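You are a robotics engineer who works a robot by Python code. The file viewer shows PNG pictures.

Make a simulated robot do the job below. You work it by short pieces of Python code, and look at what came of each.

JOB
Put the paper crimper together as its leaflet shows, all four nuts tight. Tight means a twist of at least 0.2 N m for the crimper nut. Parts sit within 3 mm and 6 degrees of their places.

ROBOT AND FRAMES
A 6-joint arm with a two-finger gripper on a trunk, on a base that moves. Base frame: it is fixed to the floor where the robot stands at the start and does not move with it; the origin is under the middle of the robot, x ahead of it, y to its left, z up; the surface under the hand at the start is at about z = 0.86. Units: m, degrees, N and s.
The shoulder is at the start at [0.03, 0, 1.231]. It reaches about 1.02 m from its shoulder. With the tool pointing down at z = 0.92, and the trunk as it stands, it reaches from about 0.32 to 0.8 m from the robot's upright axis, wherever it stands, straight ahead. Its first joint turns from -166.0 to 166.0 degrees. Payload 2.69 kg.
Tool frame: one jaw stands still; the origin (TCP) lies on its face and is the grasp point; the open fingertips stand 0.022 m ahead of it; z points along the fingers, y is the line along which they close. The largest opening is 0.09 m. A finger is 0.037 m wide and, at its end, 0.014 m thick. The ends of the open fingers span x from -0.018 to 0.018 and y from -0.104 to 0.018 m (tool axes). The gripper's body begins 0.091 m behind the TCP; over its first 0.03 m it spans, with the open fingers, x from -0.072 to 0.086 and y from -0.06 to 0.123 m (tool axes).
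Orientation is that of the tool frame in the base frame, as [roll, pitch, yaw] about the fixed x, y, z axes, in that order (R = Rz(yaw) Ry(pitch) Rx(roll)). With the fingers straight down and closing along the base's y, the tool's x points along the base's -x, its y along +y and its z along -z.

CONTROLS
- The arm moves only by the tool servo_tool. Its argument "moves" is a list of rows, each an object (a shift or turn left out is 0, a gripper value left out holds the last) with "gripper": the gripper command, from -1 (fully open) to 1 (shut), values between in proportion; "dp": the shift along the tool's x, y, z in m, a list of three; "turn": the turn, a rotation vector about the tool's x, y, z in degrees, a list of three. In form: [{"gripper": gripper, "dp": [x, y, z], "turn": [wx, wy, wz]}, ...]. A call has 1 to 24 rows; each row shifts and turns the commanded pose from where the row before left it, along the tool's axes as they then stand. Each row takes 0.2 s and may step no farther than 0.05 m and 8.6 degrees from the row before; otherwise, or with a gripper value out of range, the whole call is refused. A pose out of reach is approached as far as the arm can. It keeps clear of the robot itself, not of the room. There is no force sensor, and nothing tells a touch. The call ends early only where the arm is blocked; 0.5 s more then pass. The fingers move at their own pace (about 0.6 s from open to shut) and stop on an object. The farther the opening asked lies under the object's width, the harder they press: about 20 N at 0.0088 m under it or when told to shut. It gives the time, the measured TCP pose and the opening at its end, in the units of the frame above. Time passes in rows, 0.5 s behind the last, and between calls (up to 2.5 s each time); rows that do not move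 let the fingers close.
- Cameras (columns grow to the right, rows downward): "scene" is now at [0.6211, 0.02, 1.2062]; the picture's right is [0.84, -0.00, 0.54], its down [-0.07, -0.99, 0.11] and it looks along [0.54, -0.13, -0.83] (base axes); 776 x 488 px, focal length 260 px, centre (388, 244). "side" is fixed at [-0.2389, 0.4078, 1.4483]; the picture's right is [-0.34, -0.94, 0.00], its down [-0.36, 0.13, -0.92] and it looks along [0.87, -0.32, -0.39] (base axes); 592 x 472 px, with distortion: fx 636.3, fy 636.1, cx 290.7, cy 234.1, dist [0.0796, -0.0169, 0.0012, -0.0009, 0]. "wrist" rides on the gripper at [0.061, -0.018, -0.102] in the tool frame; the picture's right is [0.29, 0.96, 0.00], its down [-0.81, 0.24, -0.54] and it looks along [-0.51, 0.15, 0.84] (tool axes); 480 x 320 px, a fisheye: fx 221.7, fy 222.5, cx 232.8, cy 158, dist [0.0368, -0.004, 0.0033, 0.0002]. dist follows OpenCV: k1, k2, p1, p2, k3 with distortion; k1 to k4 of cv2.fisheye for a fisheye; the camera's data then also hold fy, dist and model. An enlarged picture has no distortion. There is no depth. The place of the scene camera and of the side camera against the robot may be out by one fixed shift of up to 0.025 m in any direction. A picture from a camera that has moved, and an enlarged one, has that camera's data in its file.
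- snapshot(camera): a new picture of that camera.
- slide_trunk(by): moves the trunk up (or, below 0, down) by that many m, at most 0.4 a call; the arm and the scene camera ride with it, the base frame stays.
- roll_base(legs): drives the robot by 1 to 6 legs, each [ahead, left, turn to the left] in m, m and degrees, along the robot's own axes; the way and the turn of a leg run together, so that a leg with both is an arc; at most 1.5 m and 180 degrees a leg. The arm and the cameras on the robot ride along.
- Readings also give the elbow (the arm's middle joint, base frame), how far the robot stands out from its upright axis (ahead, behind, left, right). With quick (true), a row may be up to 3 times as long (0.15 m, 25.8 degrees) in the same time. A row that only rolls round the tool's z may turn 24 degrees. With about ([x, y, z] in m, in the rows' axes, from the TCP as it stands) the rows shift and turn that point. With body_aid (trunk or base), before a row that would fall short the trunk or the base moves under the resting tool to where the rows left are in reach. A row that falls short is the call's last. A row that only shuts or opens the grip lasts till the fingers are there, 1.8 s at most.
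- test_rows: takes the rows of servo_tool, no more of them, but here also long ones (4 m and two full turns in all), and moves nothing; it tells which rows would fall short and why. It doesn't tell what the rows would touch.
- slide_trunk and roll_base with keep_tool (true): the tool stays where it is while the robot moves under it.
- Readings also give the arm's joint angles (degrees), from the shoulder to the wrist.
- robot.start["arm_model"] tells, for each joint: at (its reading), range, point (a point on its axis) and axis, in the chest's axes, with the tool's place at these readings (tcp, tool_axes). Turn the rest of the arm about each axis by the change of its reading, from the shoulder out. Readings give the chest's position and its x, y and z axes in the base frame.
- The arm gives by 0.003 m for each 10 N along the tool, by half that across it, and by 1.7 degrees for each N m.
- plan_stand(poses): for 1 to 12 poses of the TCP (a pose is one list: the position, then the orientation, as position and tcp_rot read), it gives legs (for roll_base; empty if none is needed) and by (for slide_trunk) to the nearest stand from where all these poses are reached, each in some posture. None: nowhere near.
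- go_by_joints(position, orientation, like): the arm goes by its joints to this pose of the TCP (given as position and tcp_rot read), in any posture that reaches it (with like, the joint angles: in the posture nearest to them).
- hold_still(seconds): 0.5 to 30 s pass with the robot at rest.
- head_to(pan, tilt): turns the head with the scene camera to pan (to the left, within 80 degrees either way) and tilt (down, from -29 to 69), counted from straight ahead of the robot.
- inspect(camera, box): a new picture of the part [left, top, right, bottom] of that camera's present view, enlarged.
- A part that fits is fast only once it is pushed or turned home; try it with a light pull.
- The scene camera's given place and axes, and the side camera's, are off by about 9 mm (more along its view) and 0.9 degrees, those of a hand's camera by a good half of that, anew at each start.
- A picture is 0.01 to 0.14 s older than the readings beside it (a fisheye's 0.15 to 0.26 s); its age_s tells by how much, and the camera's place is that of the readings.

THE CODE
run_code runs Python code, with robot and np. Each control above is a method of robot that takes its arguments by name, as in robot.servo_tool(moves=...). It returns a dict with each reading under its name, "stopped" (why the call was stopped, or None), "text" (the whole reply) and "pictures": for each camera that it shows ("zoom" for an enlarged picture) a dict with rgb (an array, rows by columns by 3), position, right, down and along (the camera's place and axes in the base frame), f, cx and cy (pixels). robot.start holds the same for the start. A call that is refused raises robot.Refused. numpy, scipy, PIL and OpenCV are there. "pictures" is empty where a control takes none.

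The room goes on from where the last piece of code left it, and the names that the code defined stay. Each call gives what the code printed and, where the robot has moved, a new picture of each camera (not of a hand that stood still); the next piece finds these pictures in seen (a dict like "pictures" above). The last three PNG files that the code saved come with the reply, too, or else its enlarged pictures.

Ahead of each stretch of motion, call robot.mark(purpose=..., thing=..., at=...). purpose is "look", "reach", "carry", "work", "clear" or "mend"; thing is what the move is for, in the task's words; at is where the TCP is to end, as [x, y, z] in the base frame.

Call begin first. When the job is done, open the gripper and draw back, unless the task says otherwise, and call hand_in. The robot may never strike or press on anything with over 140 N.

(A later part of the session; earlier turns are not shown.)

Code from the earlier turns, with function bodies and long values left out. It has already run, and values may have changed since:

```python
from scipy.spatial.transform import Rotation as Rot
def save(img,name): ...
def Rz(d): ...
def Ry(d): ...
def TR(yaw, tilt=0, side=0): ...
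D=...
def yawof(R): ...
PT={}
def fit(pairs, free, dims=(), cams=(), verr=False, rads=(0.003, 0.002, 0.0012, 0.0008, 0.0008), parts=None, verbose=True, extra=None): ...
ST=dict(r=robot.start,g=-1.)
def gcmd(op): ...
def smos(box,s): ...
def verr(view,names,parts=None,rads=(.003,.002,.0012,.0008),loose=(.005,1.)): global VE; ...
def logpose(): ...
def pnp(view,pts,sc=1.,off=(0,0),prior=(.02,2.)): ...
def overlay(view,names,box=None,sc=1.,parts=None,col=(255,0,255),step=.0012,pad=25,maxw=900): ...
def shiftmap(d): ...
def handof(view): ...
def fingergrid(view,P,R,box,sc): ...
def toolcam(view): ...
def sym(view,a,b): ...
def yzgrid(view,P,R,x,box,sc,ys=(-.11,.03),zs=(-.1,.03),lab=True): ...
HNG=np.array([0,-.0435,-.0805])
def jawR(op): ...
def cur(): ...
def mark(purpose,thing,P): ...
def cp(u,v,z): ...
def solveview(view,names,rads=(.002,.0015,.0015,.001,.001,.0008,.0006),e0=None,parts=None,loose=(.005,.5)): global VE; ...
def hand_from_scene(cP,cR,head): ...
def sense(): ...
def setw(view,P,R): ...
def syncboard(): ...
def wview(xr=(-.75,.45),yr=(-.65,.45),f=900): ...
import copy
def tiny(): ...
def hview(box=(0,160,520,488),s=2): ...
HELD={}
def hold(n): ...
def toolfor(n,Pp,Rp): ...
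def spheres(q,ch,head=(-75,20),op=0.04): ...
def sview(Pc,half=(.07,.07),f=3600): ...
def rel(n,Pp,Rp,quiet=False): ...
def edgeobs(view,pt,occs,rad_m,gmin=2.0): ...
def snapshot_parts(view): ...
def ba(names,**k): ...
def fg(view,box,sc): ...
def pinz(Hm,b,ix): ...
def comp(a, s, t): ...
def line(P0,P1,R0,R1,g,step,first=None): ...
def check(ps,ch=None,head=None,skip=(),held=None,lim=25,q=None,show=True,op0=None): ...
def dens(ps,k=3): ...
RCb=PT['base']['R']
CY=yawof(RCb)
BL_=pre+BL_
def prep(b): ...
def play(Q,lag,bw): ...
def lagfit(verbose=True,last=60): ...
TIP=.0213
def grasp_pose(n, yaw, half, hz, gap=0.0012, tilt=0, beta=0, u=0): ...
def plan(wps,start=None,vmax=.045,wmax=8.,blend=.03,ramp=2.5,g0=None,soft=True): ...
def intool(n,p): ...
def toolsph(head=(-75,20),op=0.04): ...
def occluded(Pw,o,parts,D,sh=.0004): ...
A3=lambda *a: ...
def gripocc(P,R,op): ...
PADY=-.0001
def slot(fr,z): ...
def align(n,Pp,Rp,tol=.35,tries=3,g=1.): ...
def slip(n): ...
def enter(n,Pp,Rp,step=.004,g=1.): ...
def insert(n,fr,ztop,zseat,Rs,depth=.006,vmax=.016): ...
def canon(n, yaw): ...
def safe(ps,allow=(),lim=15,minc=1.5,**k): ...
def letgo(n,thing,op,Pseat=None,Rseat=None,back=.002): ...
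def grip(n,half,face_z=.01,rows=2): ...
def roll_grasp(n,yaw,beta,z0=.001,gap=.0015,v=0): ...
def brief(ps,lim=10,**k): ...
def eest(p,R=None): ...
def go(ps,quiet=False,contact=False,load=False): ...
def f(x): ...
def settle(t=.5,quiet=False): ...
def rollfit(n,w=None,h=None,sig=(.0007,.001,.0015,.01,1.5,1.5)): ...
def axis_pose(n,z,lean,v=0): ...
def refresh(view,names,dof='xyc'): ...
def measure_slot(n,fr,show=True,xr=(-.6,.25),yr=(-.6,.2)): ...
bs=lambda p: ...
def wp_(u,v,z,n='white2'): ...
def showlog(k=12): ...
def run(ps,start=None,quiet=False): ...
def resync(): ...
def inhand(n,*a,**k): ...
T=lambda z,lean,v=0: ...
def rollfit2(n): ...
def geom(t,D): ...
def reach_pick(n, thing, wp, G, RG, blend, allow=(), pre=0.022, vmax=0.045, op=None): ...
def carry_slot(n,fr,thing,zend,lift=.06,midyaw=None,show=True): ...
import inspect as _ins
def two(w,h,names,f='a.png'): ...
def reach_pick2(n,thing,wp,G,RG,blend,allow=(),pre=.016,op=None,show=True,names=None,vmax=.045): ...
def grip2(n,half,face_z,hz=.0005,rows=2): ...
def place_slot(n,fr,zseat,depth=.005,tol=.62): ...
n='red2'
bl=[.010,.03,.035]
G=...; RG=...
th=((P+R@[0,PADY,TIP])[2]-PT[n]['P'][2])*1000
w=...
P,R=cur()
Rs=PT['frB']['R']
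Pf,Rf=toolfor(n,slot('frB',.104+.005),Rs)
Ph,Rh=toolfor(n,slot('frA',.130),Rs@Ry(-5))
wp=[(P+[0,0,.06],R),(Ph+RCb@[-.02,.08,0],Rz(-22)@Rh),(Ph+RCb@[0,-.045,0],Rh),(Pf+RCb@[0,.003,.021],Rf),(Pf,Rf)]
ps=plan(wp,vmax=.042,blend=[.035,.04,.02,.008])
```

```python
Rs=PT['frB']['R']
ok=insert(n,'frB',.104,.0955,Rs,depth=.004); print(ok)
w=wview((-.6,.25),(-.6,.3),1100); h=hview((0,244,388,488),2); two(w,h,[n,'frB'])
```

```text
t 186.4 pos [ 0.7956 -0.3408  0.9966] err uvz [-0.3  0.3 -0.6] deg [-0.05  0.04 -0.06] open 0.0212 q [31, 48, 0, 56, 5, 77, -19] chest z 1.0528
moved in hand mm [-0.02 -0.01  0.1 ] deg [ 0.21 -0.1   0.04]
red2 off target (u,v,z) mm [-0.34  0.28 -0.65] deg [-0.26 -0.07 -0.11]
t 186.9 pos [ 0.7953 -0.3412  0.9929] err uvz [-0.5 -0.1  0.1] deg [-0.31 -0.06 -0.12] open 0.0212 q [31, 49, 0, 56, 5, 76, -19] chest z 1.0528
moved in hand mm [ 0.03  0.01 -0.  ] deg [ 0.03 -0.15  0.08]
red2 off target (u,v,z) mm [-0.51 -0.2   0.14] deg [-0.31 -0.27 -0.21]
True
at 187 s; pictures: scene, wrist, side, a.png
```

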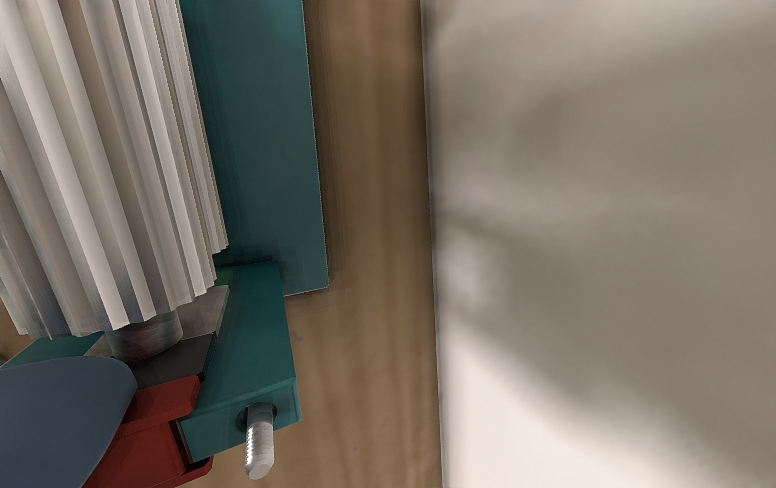

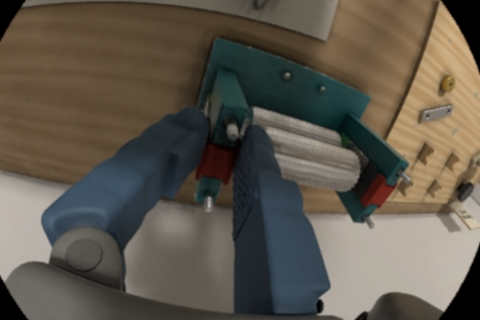

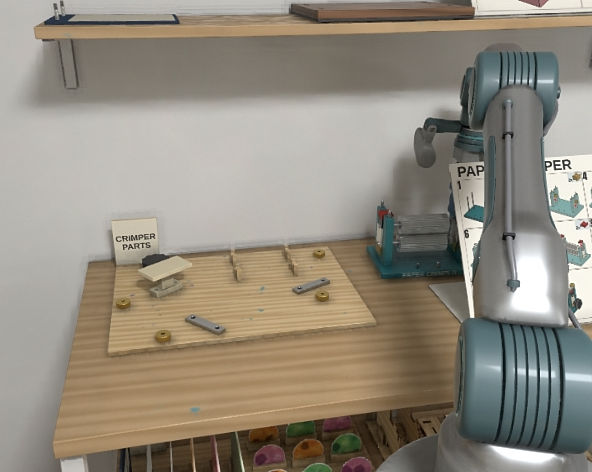

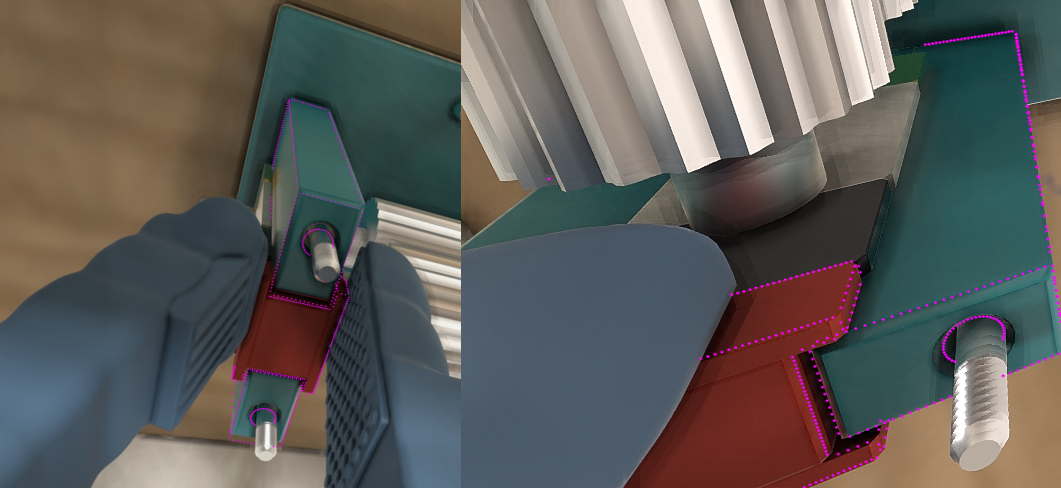

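```python
letgo(n,'second red pad',.027,slot('frB',.094),Rs,back=.001)
w=wview((-.6,.25),(-.6,.3),1100); h=hview((0,244,388,488),2); two(w,h,[n,'frB'])
TIP=.0220
for n,yw in(('strap1',33),('strap2',-73),('strap2',106)):
    for u in(-.006,0,.006):
        y=canon(n,yw); G,RG=grasp_pose(n,y,D['sW'],.0008,gap=.002,beta=6.3,u=u); print(n,yw,u,end=' '); check([(G,RG,gcmd(.024))],lim=12)
```

```text
opened 0.0265
strap1 33 -0.006 rows 1 ik err 0.0000 q end [-21.  36.  98.   8.  48. -18.] max dq  {'board:mov': (1.2, 0), 'board:fix': (1.4, 0), 'strap1:fix': (1.5, 0), 'strap1:mov': (3.9, 0)}
strap1 33 0 rows 1 ik err 0.0000 q end [-21.  37.  96.   8.  48. -18.] max dq  {'board:mov': (1.2, 0), 'board:fix': (1.4, 0), 'strap1:fix': (1.5, 0), 'strap1:mov': (3.9, 0)}
strap1 33 0.006 rows 1 ik err 0.0000 q end [-21.  37.  95.   8.  49. -18.] max dq  {'board:mov': (1.2, 0), 'board:fix': (1.4, 0), 'strap1:fix': (1.5, 0), 'strap1:mov': (3.9, 0)}
strap2 -73 -0.006 rows 1 ik err 0.0000 q end [ 1. 37. 95.  3. 41. 71.] max dq  {'nutA:mov': (-4.1, 0), 'board:mov': (1.2, 0), 'board:fix': (1.4, 0), 'strap2:fix': (1.5, 0), 'strap2:mov': (3.9, 0)}
strap2 -73 0 rows 1 ik err 0.0000 q end [ 1. 38. 95.  3. 42. 70.] max dq  {'nutA:mov': (-3.8, 0), 'board:mov': (1.2, 0), 'board:fix': (1.4, 0), 'strap2:fix': (1.5, 0), 'strap2:mov': (3.9, 0)}
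strap2 -73 0.006 rows 1 ik err 0.0000 q end [ 2. 38. 94.  3. 42. 70.] max dq  {'nutA:mov': (-1.4, 0), 'board:mov': (1.2, 0), 'board:fix': (1.4, 0), 'strap2:fix': (1.5, 0), 'strap2:mov': (3.9, 0)}
strap2 106 -0.006 rows 1 ik err 0.0000 q end [   1.   42.   87.   -2.   58. -106.] max dq  {'board:mov': (1.2, 0), 'board:fix': (1.4, 0), 'strap2:fix': (1.5, 0), 'strap2:mov': (3.9, 0), 'nutA:fix': (8.0, 0), 'cradle0-1:mov': (9.8, 0)}
strap2 106 0 rows 1 ik err 0.0000 q end [   0.   42.   87.   -2.   57. -105.] max dq  {'board:mov': (1.2, 0), 'board:fix': (1.4, 0), 'strap2:fix': (1.5, 0), 'strap2:mov': (3.9, 0), 'nutA:fix': (6.6, 0), 'cradle0-1:mov': (9.6, 0)}
strap2 106 0.006 rows 1 ik err 0.0000 q end [  -0.   41.   88.   -2.   57. -105.] max dq  {'board:mov': (1.2, 0), 'board:fix': (1.4, 0), 'strap2:fix': (1.5, 0), 'strap2:mov': (3.9, 0), 'nutA:fix': (6.4, 0), 'cradle0-1:mov': (11, 0)}
at 188 s; pictures: scene, wrist, side, a.png
```

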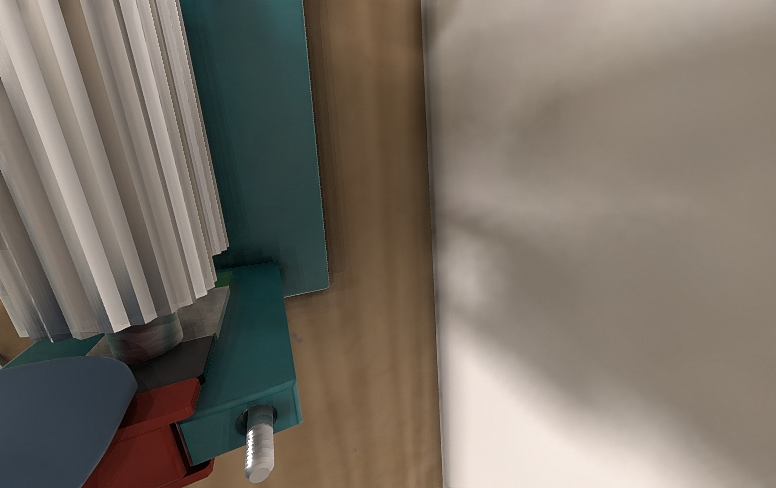

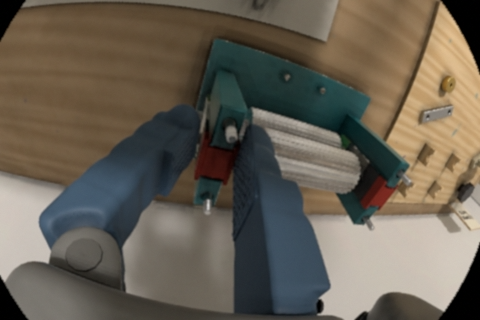

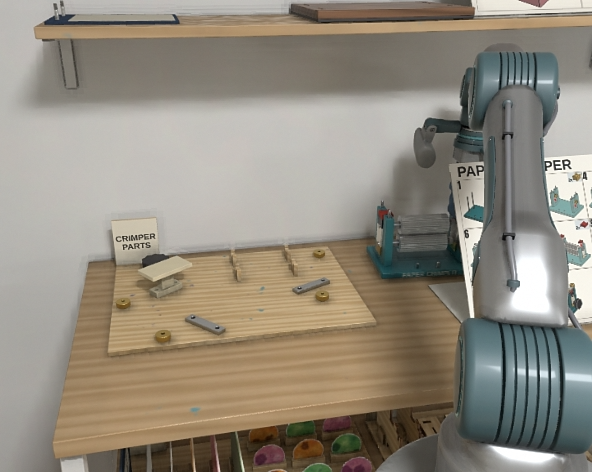

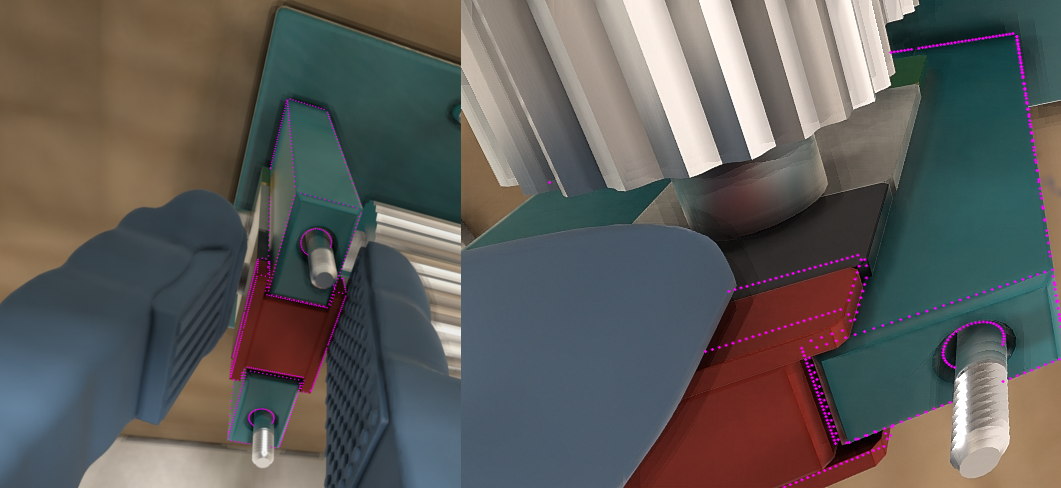

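```python
n='red2'; h=hview((0,244,388,488),3); w=wview((-.5,.2),(-.45,.3),1400)
b0=copy.deepcopy(PT['frB']); fit([(h,['frB']),(w,['frB'])],{'frB':'xyzc'},rads=(.0015,.001,.0008,.0006),verbose=0); print('frame',bs(PT['frB']['P'])*1000)
PT[n]['P']=slot('frB',.095); fit([(h,[n]),(w,[n])],{n:'xyzabc'},rads=(.0015,.001,.0008,.0006),verbose=1); print('red',bs(PT[n]['P'])*1000)
for k in['black2','white2']:
    c0=copy.deepcopy(PT[k]); fit([(h,[k]),(w,[k])],{k:'xyz'},rads=(.0015,.001,.0008,.0006),verbose=1); print(k,bs(PT[k]['P'])*1000); PT[k]=c0
save(overlay(h,[n,'frB','black2'],box=(200,100,1000,732)),'a.png'); save(h['rgb'][100:732,200:1000],'b.png'); PT['frB']=b0
```

```text
frame [  -680. -80620.     40.]
red2    [ 805.5 -354.2  970.2] [ -0.49   2.04 -12.78] n 128 mad 0.09 sd 
red [ -1330. -81130.  95460.]
black2  [ 805.4 -354.2  950.9] [  0.     0.   -12.83] n 76 mad 0.08 sd 
black2 [ -1450. -81170.  76240.]
white2  [ 806.8 -354.3  910.4] [  0.     0.   -12.95] n 81 mad 0.06 sd 
white2 [   -40. -80970.  35710.]
at 188 s; pictures: a.png, b.png
```

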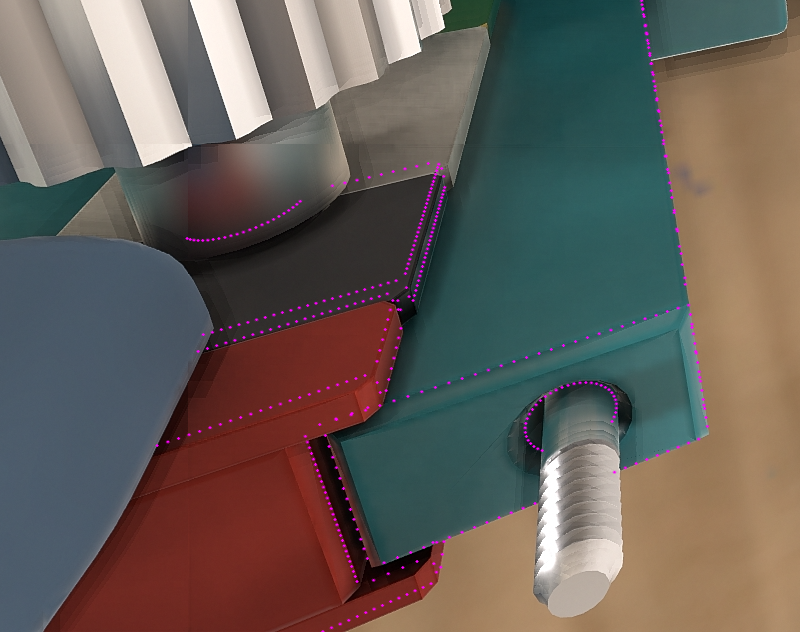

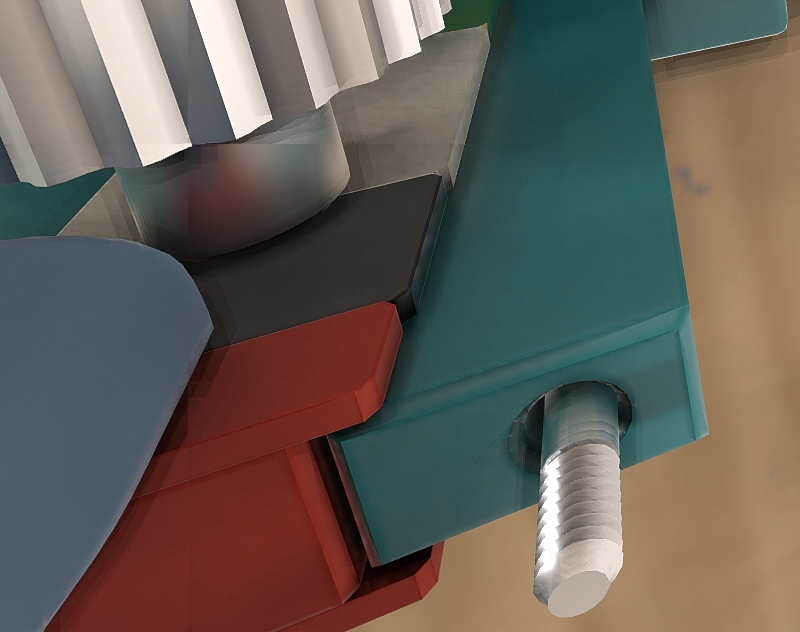

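```python
PT['red2']['P']=slot('frB',.0948); PT['red2']['R']=PT['frB']['R'].copy()
n='strap1'; y=canon(n,33); G,RG=grasp_pose(n,y,D['sW'],.0010,gap=.002,beta=6.3)
P,R=cur()
wp=[(P+[0,0,.034],R,.027),(cp(-.03,.04,.157),TR(CY+4,6),.027),(cp(-.07,.18,.150),TR(CY+22,4),.026),(G+[.012,-.05,.07],Rz(-5)@RG,.025)]
bl=[.010,.04,.04,.035]
if reach_pick2(n,'first steel strap',wp,G,RG,bl,op=.025):
    w=wview((-.7,.3),(-.7,.4),1000); h=hview((0,160,520,488),2); refresh(h,[n])
    two(w,hview((0,244,388,488),2),[n])
```

```text
rows 38 ik err 0.0000 q end [-21.  37.  96.   8.  48. -18.] max dq [2. 3. 5. 1. 3. 1.] {'board:mov': (1.1, 37), 'strap1:fix': (1.5, 37), 'board:fix': (1.6, 37), 'red2:fix': (2.2, 0), 'strap1:mov': (4.8, 37), 'frB:fix': (5.2, 0), 'red2:mov': (6.1, 0), 'base:fix': (7.4, 0), 'base:mov': (8.3, 2), 'frB:mov': (9.1, 0)}
t 192.6 pos [0.7055 0.226  0.9079] err uvz [0.5 0.2 1.3] deg [ 0.02 -0.18 -0.11] open 0.0255 q [-21, 35, 0, 97, 8, 50, -18] chest z 1.0513
strap1 [-0.02 -0.07  0.  ] -0.2;
at 193 s; pictures: scene, wrist, side, a.png
```

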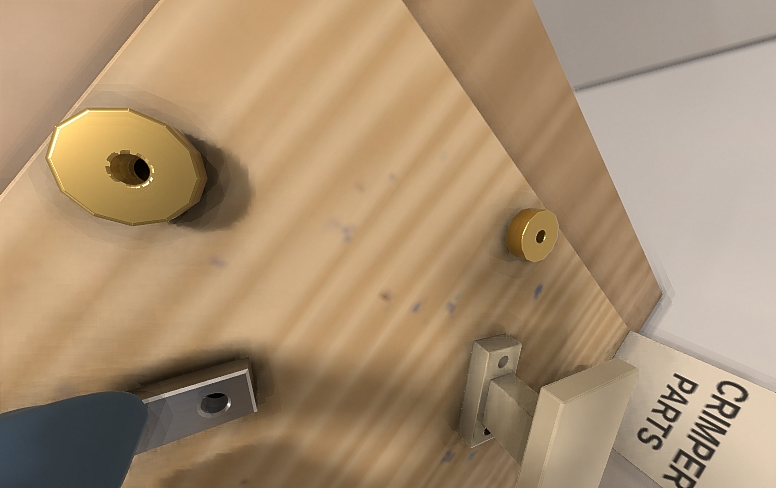

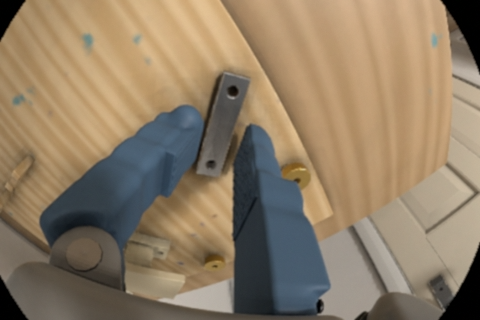

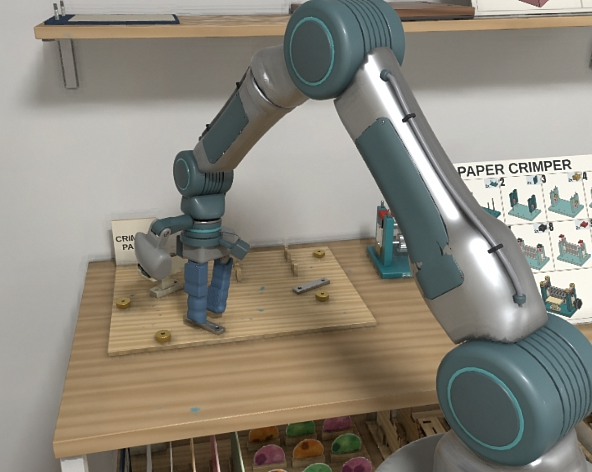

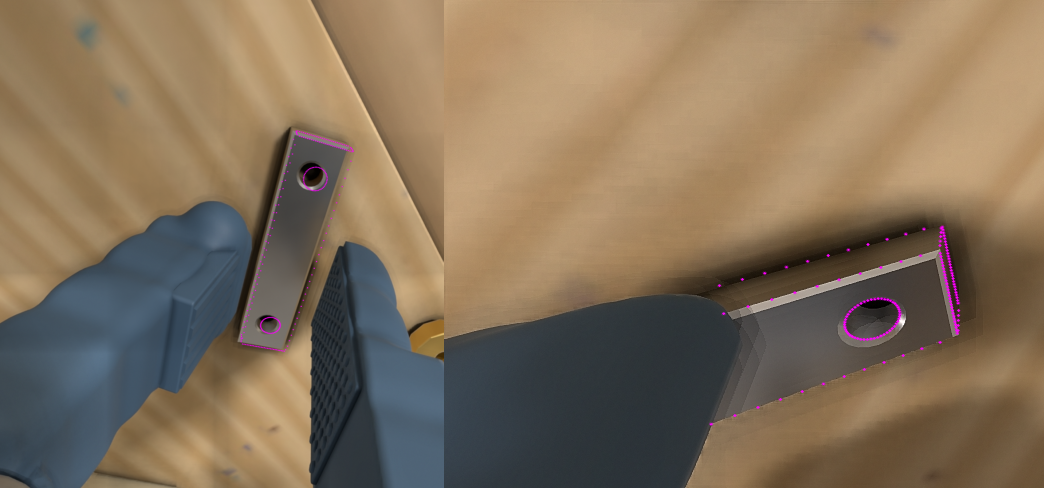

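```python
h=hview((0,60,680,488),2); refresh(h,['nutC','nutD','table']); TV1=h; save(overlay(h,['nutC','nutD','table']),'b.png')
G,RG=grasp_pose(n,yawof(PT[n]['R']),D['sW'],.0008,gap=.0018,beta=6.3)
go(plan([(G,RG)],vmax=.012,ramp=1.2))
P,R=cur(); th=((P+R@[0,PADY,TIP])[2]-PT[n]['P'][2])*1000; print('tip height',th,'top edge',intool(n,(0,D['sW'],D['sH'])))
w=wview((-.7,.3),(-.7,.4),1000); two(w,hview((0,244,388,488),2),[n])
```

```text
nutC [ 0.18 -0.09  0.  ] 0.0; nutD [0.51 0.42 0.  ] 0.0; table [ 0.19 -0.06  0.  ] -0.17; 
t 193.6 pos [0.705  0.2259 0.8904] err uvz [-0.2  0.1  0. ] deg [-0.07 -0.05  0.09] open 0.0255 q [-21, 36, 0, 97, 8, 48, -18] chest z 1.0513
tip height 0.8028909572981302 top edge [-0.0193 -1.4079 15.6624]
at 194 s; pictures: scene, wrist, side, b.png, a.png
```

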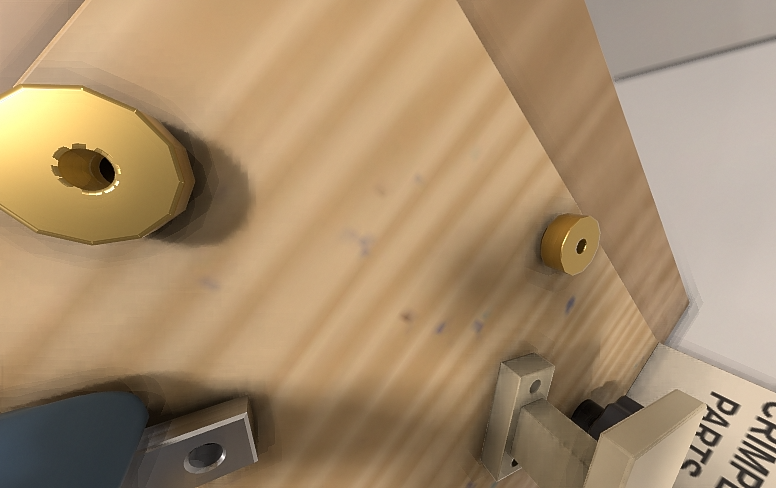

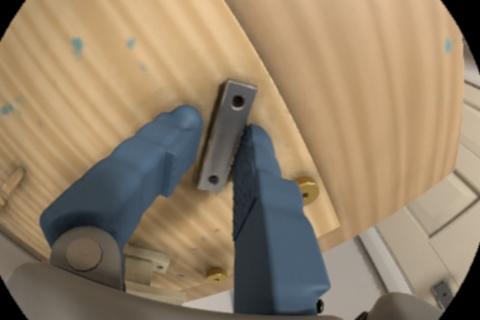

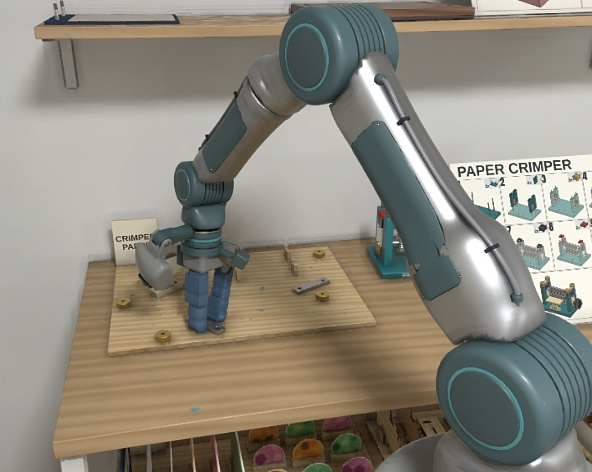

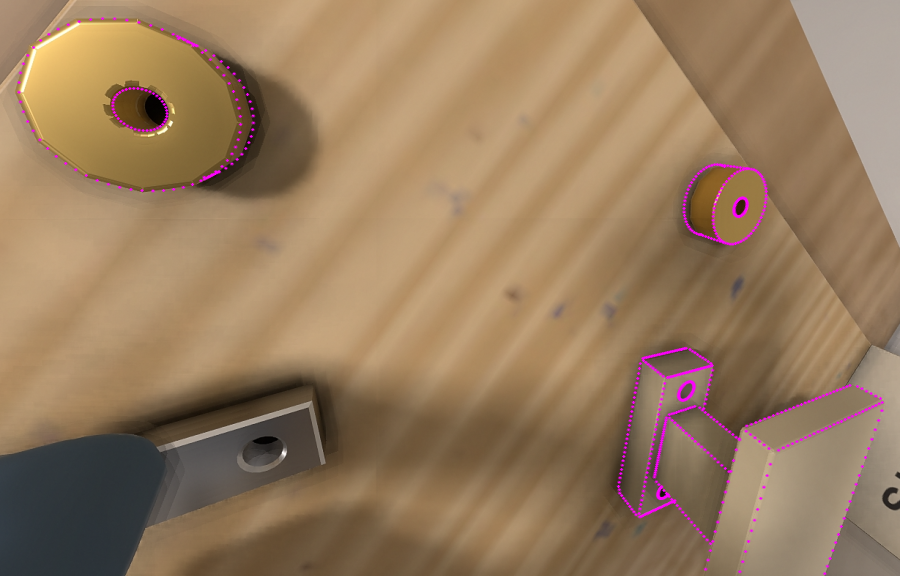

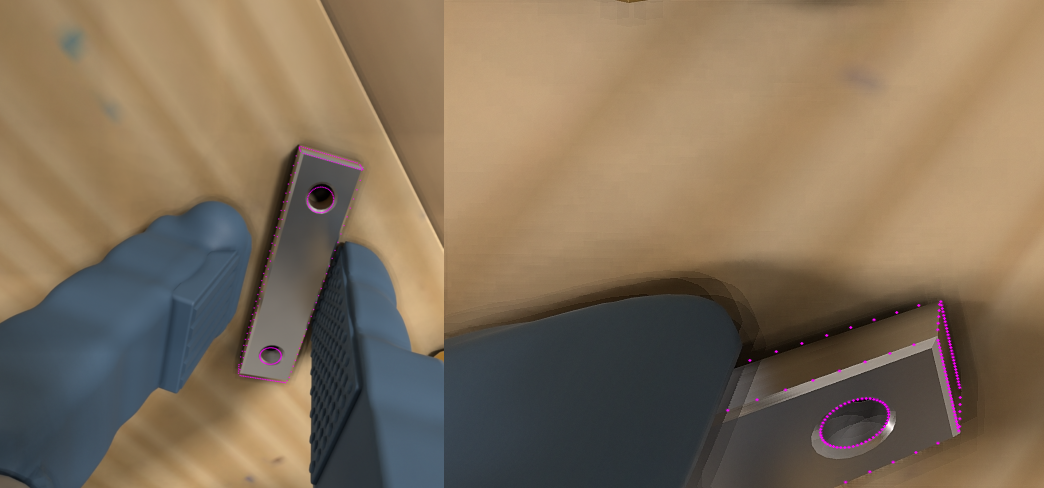

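```python
r=grip2(n,D['sW'],D['sH']-.001,hz=.0003)
w=wview((-.6,.25),(-.7,.4),1100); h=hview((0,330,330,488),3); inhand(n,[w,h],sig=(.0006,.0005,.0005,2,1,1)); print(HELD[n][0]*1000, np.degrees(Rot.from_matrix(PT[n]['R']).as_euler('xyz')))
two(w,hview((0,244,388,488),2),[n])
```

```text
t 194.5 pos [0.7059 0.2254 0.8904] err uvz [0.1 0.5 0.5] deg [-0.01  0.07  0.02] open 0.0 q [-21, 36, 0, 97, 8, 48, -18] chest z 1.0513
tip height 0.8373738215539106
strap1  [709.8 219.1 867.8] [ 0.53 -0.31 33.36] n 99 mad 0.15 sd [ 0.13  0.25  0.29 17.35 14.38  6.92]
moved in hand mm [-0.23 -0.15 -0.16] deg [-0.53 -0.29 -0.19]
[ 0.1738 -9.855  21.6277] [ 0.5318 -0.3119 33.3649]
at 195 s; pictures: scene, wrist, side, a.png
```

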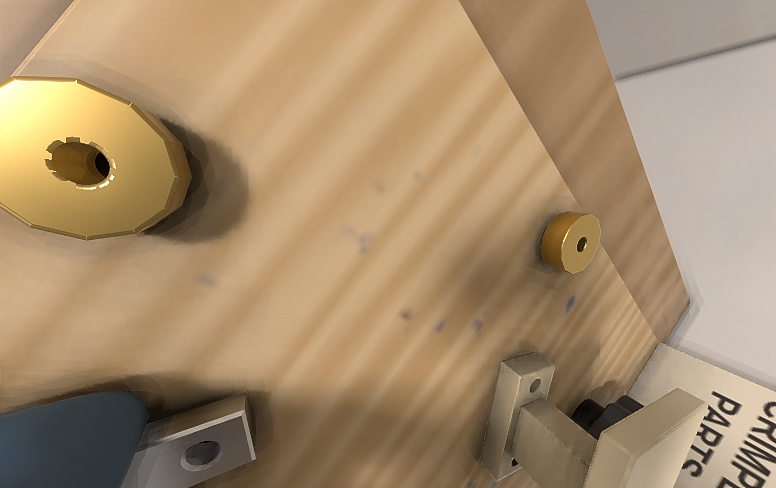

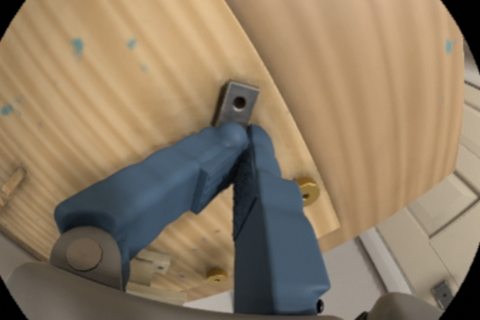

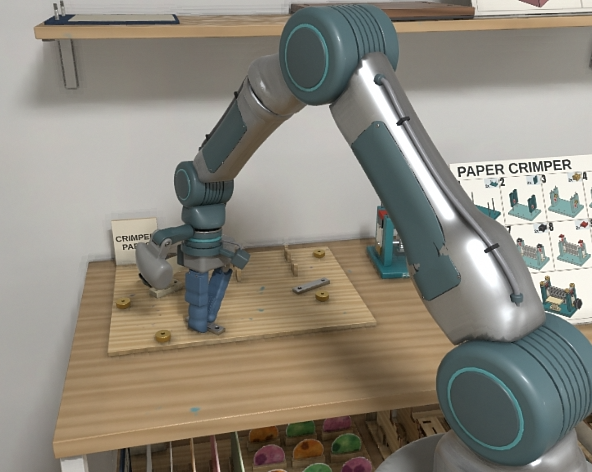

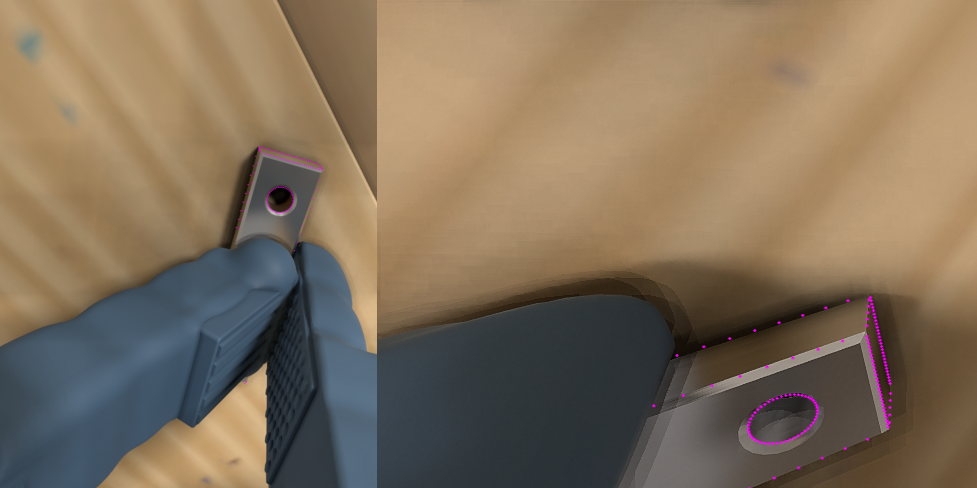

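```python
HELD.pop('strap1',None); PT['strap1']['P'][2]=.8677; PT['strap1']['R']=Rz(33.3)
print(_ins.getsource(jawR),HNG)
def jc(op): return HNG+jawR(op)@(0,-.0085,.0885)
for op in(0,.008,.012,.016,.018,.021,.024,.03,.043,.06,.08): print(op,(jc(op)*1000).round(1))
def contact(wd,ht,beta,h0):
    # part of width wd, height ht against the leaning fixed pad; returns opening, normal angle, jaw bottom height
    b=np.radians(beta)
    for op in np.arange(.04,0,-.0001):
        c=jc(op); up=TIP-c[2]; lat=-c[1]; X=lat*np.cos(b)+up*np.sin(b); Z=h0+up*np.cos(b)-lat*np.sin(b)
        xe=(ht-h0)*np.tan(b)+wd; dz=max(0,Z-ht)
        if np.hypot(X-xe,dz)<.0105-.001: return round(op*1000,1),round(np.degrees(np.arctan2(dz,X-xe))),round((Z-.0105)*1000,1)
print('black',contact(.02325,.0194,0,.001),'red',contact(.02325,.0095,4.2,0),'red chamfer',contact(.02325,.0088,4.2,0))
for be in(6.3,9,10,11,12,13): print(be,contact(.018,.007,be,0),contact(.018,.0062,be,0))
for be in(0,3,4,5): print('nut',be,contact(.0246,.0115,be,0))
```

```text
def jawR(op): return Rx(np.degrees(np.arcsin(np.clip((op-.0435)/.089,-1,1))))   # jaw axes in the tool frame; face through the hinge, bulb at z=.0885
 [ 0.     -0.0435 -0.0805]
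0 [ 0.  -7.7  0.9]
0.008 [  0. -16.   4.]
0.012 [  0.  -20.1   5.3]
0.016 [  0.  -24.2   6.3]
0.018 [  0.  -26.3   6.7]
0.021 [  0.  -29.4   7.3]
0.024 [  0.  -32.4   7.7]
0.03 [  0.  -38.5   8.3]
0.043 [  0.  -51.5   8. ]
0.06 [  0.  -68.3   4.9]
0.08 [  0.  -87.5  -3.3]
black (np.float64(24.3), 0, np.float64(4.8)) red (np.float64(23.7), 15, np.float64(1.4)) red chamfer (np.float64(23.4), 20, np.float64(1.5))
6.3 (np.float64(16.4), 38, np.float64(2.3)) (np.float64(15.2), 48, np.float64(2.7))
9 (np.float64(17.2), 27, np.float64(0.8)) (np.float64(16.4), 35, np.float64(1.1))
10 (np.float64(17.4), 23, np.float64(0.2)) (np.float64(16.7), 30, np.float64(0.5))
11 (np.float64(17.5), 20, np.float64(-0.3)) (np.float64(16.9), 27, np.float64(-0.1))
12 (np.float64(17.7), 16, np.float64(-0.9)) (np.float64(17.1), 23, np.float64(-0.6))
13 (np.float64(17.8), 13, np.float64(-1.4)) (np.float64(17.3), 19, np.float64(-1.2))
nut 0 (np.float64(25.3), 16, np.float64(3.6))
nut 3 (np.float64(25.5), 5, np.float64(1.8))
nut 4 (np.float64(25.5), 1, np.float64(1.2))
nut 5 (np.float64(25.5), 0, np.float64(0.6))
at 195 s; pictures: none, as the robot has not moved
```

```python
n='strap1'; h=hview((0,330,330,488),3); refresh(h,[n]); y=yawof(PT[n]['R'])
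gp=lambda hz,be,gap=.0021: grasp_pose(n,y,D['sW'],hz,gap=gap,beta=be)
g=gcmd(.0235)
ps=[(*gp(.006,8.5),1.),(*gp(.010,11),1.),(*gp(.010,13),g),(*gp(.010,13),g),(*gp(.0065,13),g),(*gp(.0036,13),g)]
check(ps[2:],lim=12)
mark('mend','first steel strap',gp(.0006,13)[0]); go(ps)
P,R=cur(); th=((P+R@[0,PADY,TIP])[2]-PT[n]['P'][2])*1000; print('tip height',th,'top edge',intool(n,(0,D['sW'],D['sH']-.001)))
w=wview((-.7,.3),(-.7,.4),1000); two(w,hview((0,244,388,488),2),[n])
```

```text
strap1 [ 0.12 -0.47  0.  ] 0.11; 
rows 4 ik err 0.0000 q end [-18.  38.  95.  16.  52. -26.] max dq [0. 0. 0. 0. 0. 0.] {'board:mov': (0.1, 3), 'strap1:fix': (1.3, 3), 'strap1:mov': (4.0, 3), 'board:fix': (4.6, 3)}
t 196.1 pos [0.7067 0.2236 0.8923] err uvz [ 0.2 -0.2 -0.4] deg [ 0.26 -0.01 -0.03] open 0.0228 q [-18, 37, 0, 96, 16, 52, -26] chest z 1.0513
tip height 3.188461383341168 top edge [ 0.0744 -1.2915 18.8714]
at 196 s; pictures: scene, wrist, side, a.png
```

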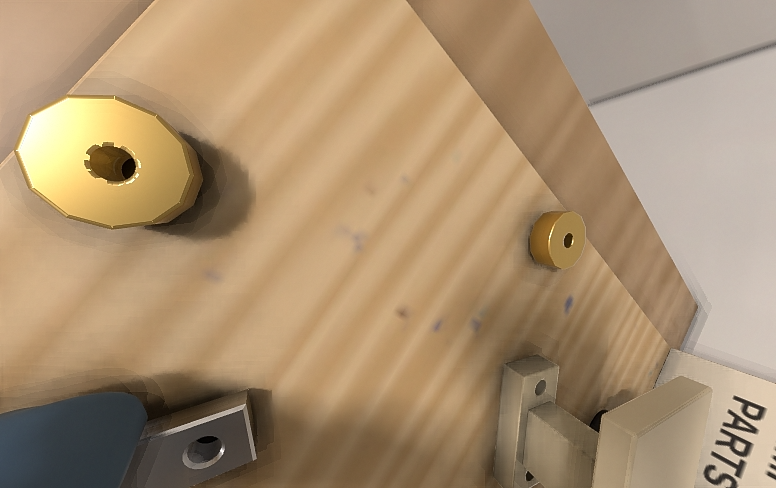

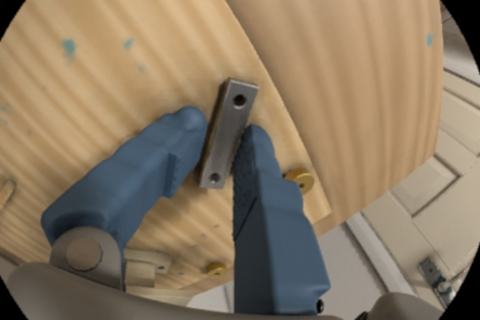

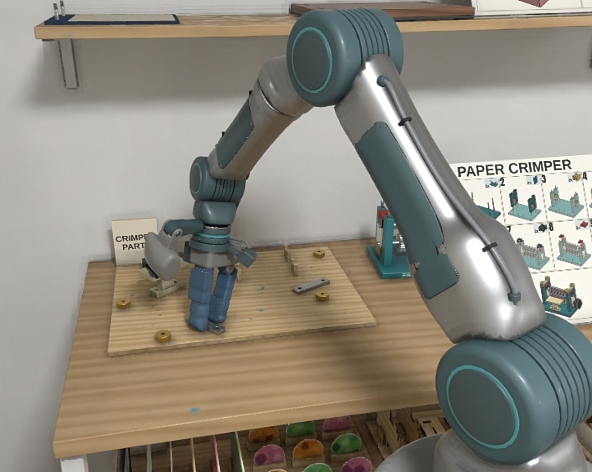

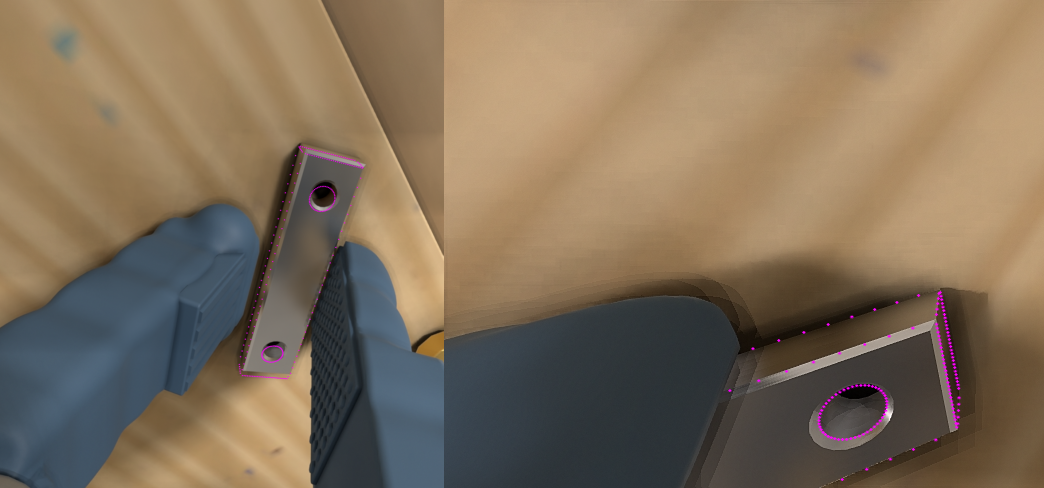

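```python
GH=gcmd(.0095)
Pg,Rg=gp(.0002,13,gap=.0016)
mark('reach','first steel strap',Pg)
r=go([(Pg,Rg,ST['g']),(Pg,Rg,ST['g']),(Pg,Rg,GH),(Pg,Rg,GH)],contact=True,load=True)
P,R=cur(); th=((P+R@[0,PADY,TIP])[2]-PT[n]['P'][2])*1000; print('tip height',th,'top edge',intool(n,(0,D['sW'],D['sH']-.001)))
hold(n); w=wview((-.6,.25),(-.7,.4),1100); h=hview((0,330,330,488),3); inhand(n,[w,h],sig=(.0006,.0008,.0005,2,1,1)); print(HELD[n][0]*1000, np.degrees(Rot.from_matrix(PT[n]['R']).as_euler('xyz')))
two(w,hview((0,244,388,488),2),[n])
```

```text
t 197.2 pos [0.7072 0.223  0.8912] err uvz [ 0.6 -0.3  1.9] deg [-0.08 -0.16 -0.02] open 0.0151 q [-18, 37, 0, 96, 16, 52, -26] chest z 1.0513
tip height 2.0407983230703586 top edge [ 0.2324 -0.1565 17.9652]
strap1  [709.9 218.7 868. ] [ 0.88 -0.14 33.22] n 135 mad 0.14 sd [ 0.11  0.16  0.25 16.61 12.47  4.82]
moved in hand mm [-0.09  0.16 -0.29] deg [-0.88 -0.18  0.16]
[  0.1508 -10.0992  21.4848] [ 0.8846 -0.1432 33.2178]
at 197 s; pictures: scene, wrist, side, a.png
```

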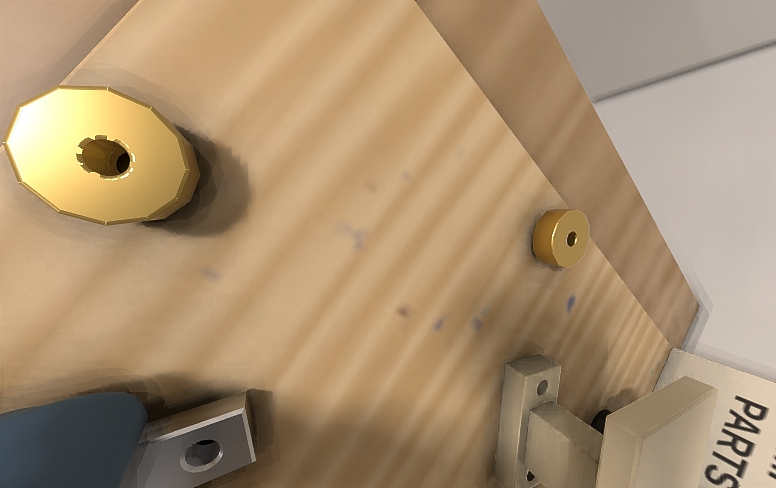

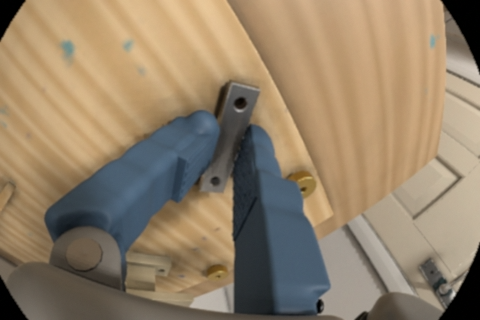

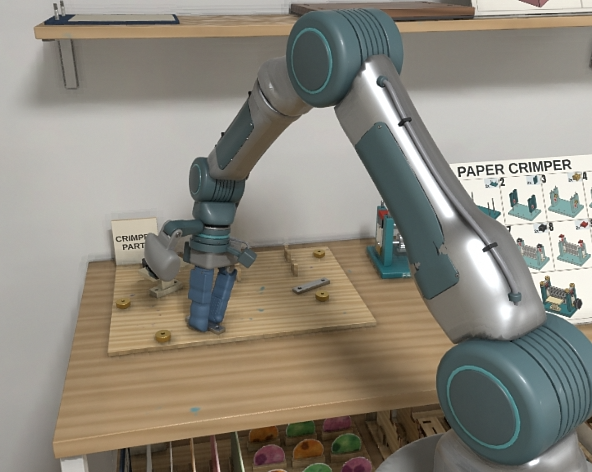

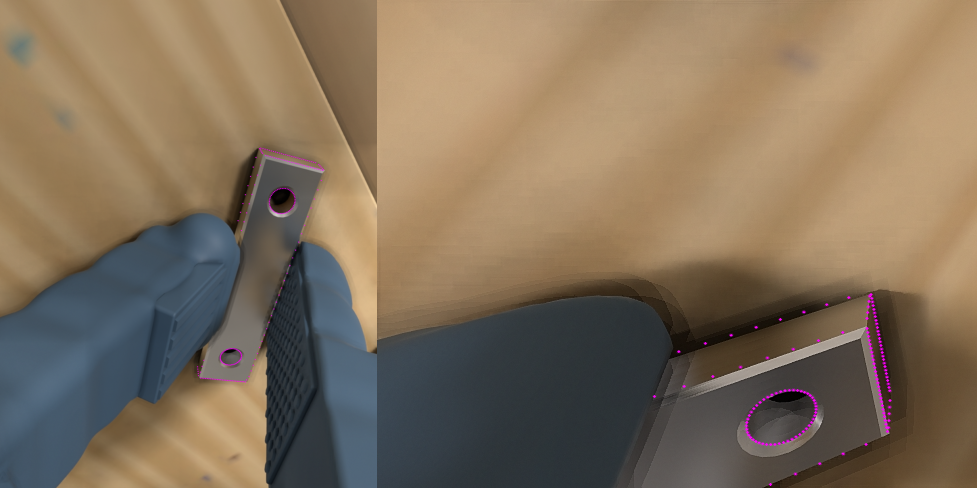

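```python
P,R=cur(); Rs=PT['frB']['R']
mark('carry','first steel strap',toolfor(n,slot('frB',.105),Rs)[0])
r=go([(P+[0,0,.002],R,GH),(P+[0,0,.007],R,GH)])
w=wview((-.6,.25),(-.7,.4),1100); h=hview((0,330,330,488),3); inhand(n,[w,h],sig=(.001,.001,.002,4,2,2)); print(HELD[n][0]*1000, np.degrees(Rot.from_matrix(PT[n]['R']).as_euler('xyz')))
two(w,hview((0,244,388,488),2),[n])
```

```text
t 198.0 pos [0.7077 0.2228 0.8976] err uvz [ 0.6 -0.1 -0.7] deg [ 0.06  0.08 -0.  ] open 0.0092 q [-18, 37, 0, 95, 16, 52, -26] chest z 1.0513
strap1  [710.6 217.7 874. ] [ 0.41  1.09 33.08] n 96 mad 0.18 sd [ 0.14  0.2   0.4  22.95 17.79  6.13]
moved in hand mm [ 0.32 -0.84  0.15] deg [0.56 1.14 0.4 ]
[  0.4708 -10.9393  21.6306] [ 0.4128  1.0931 33.0796]
at 198 s; pictures: scene, wrist, side, a.png
```

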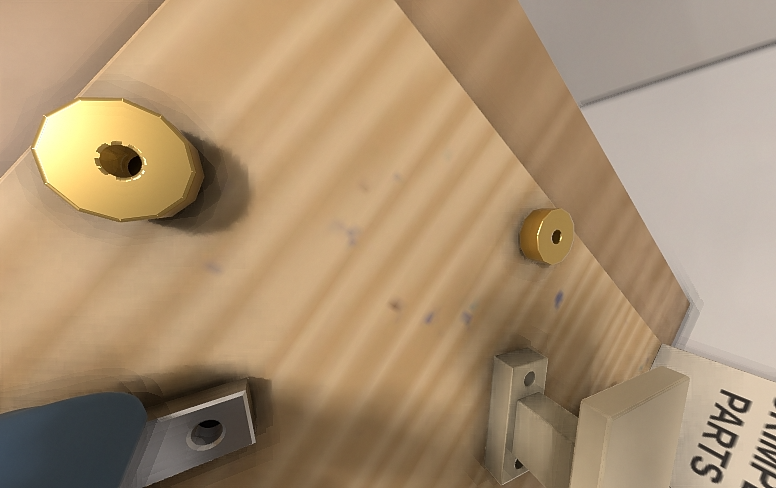

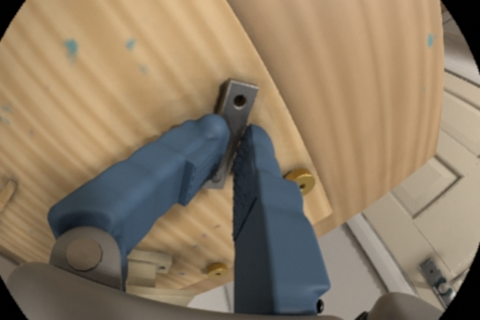

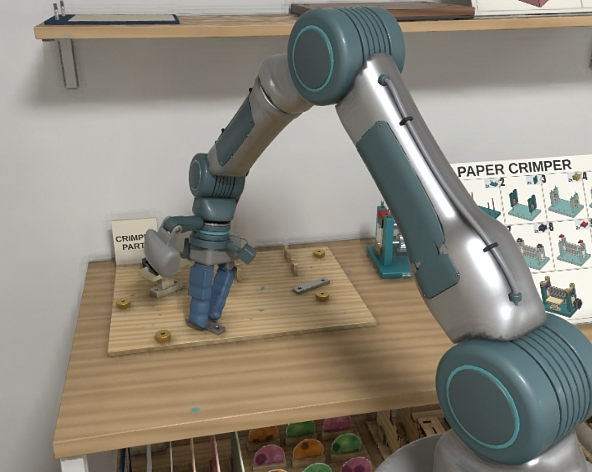

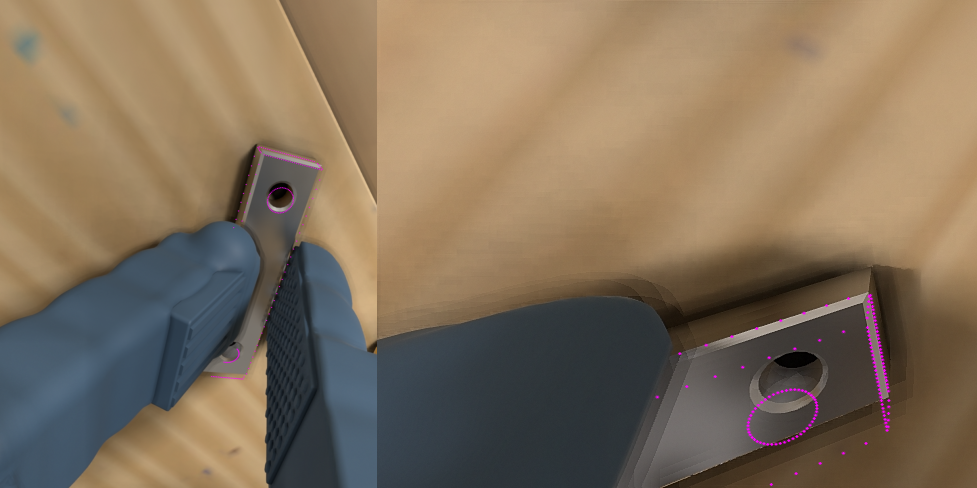

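```python
HELD.pop(n,None); PT[n]['P']=np.array([.7099,.2187,.8677]); PT[n]['R']=Rz(33.25)
h=hview((0,330,330,488),3); refresh(h,[n]); y=yawof(PT[n]['R']); print(PT[n]['P'],y)
g=gcmd(.0205); P,R=cur()
ps=[(*gp(.009,13,.0021),g),(*gp(.009,13,.0021),g),(*gp(.005,13,.0021),g),(*gp(.0015,13,.0019),g),(*gp(-.0005,13,.0018),g)]
mark('mend','first steel strap',gp(.0006,13)[0]); go(ps,contact=True,load=True)
P,R=cur(); th=((P+R@[0,PADY,TIP])[2]-PT[n]['P'][2])*1000; print('tip height',th,'top edge',intool(n,(0,D['sW'],D['sH']-.001)))
h=hview((0,330,330,488),3); refresh(h,[n])
w=wview((-.7,.3),(-.7,.4),1000); two(w,hview((0,244,388,488),2),[n])
```

```text
strap1 [ 0.29 -0.43  0.  ] -0.3; 
[0.7102 0.2183 0.8677] 32.945697511611435
t 199.1 pos [0.7074 0.2236 0.8902] err uvz [0.4 0.4 1.6] deg [-0.05  0.   -0.05] open 0.02 q [-18, 37, 0, 96, 16, 52, -26] chest z 1.0514
tip height 1.0637425589216098 top edge [ 0.5717 -0.7503 16.8247]
strap1 [ 0.19 -0.06  0.  ] 0.19;
at 199 s; pictures: scene, wrist, side, a.png
```

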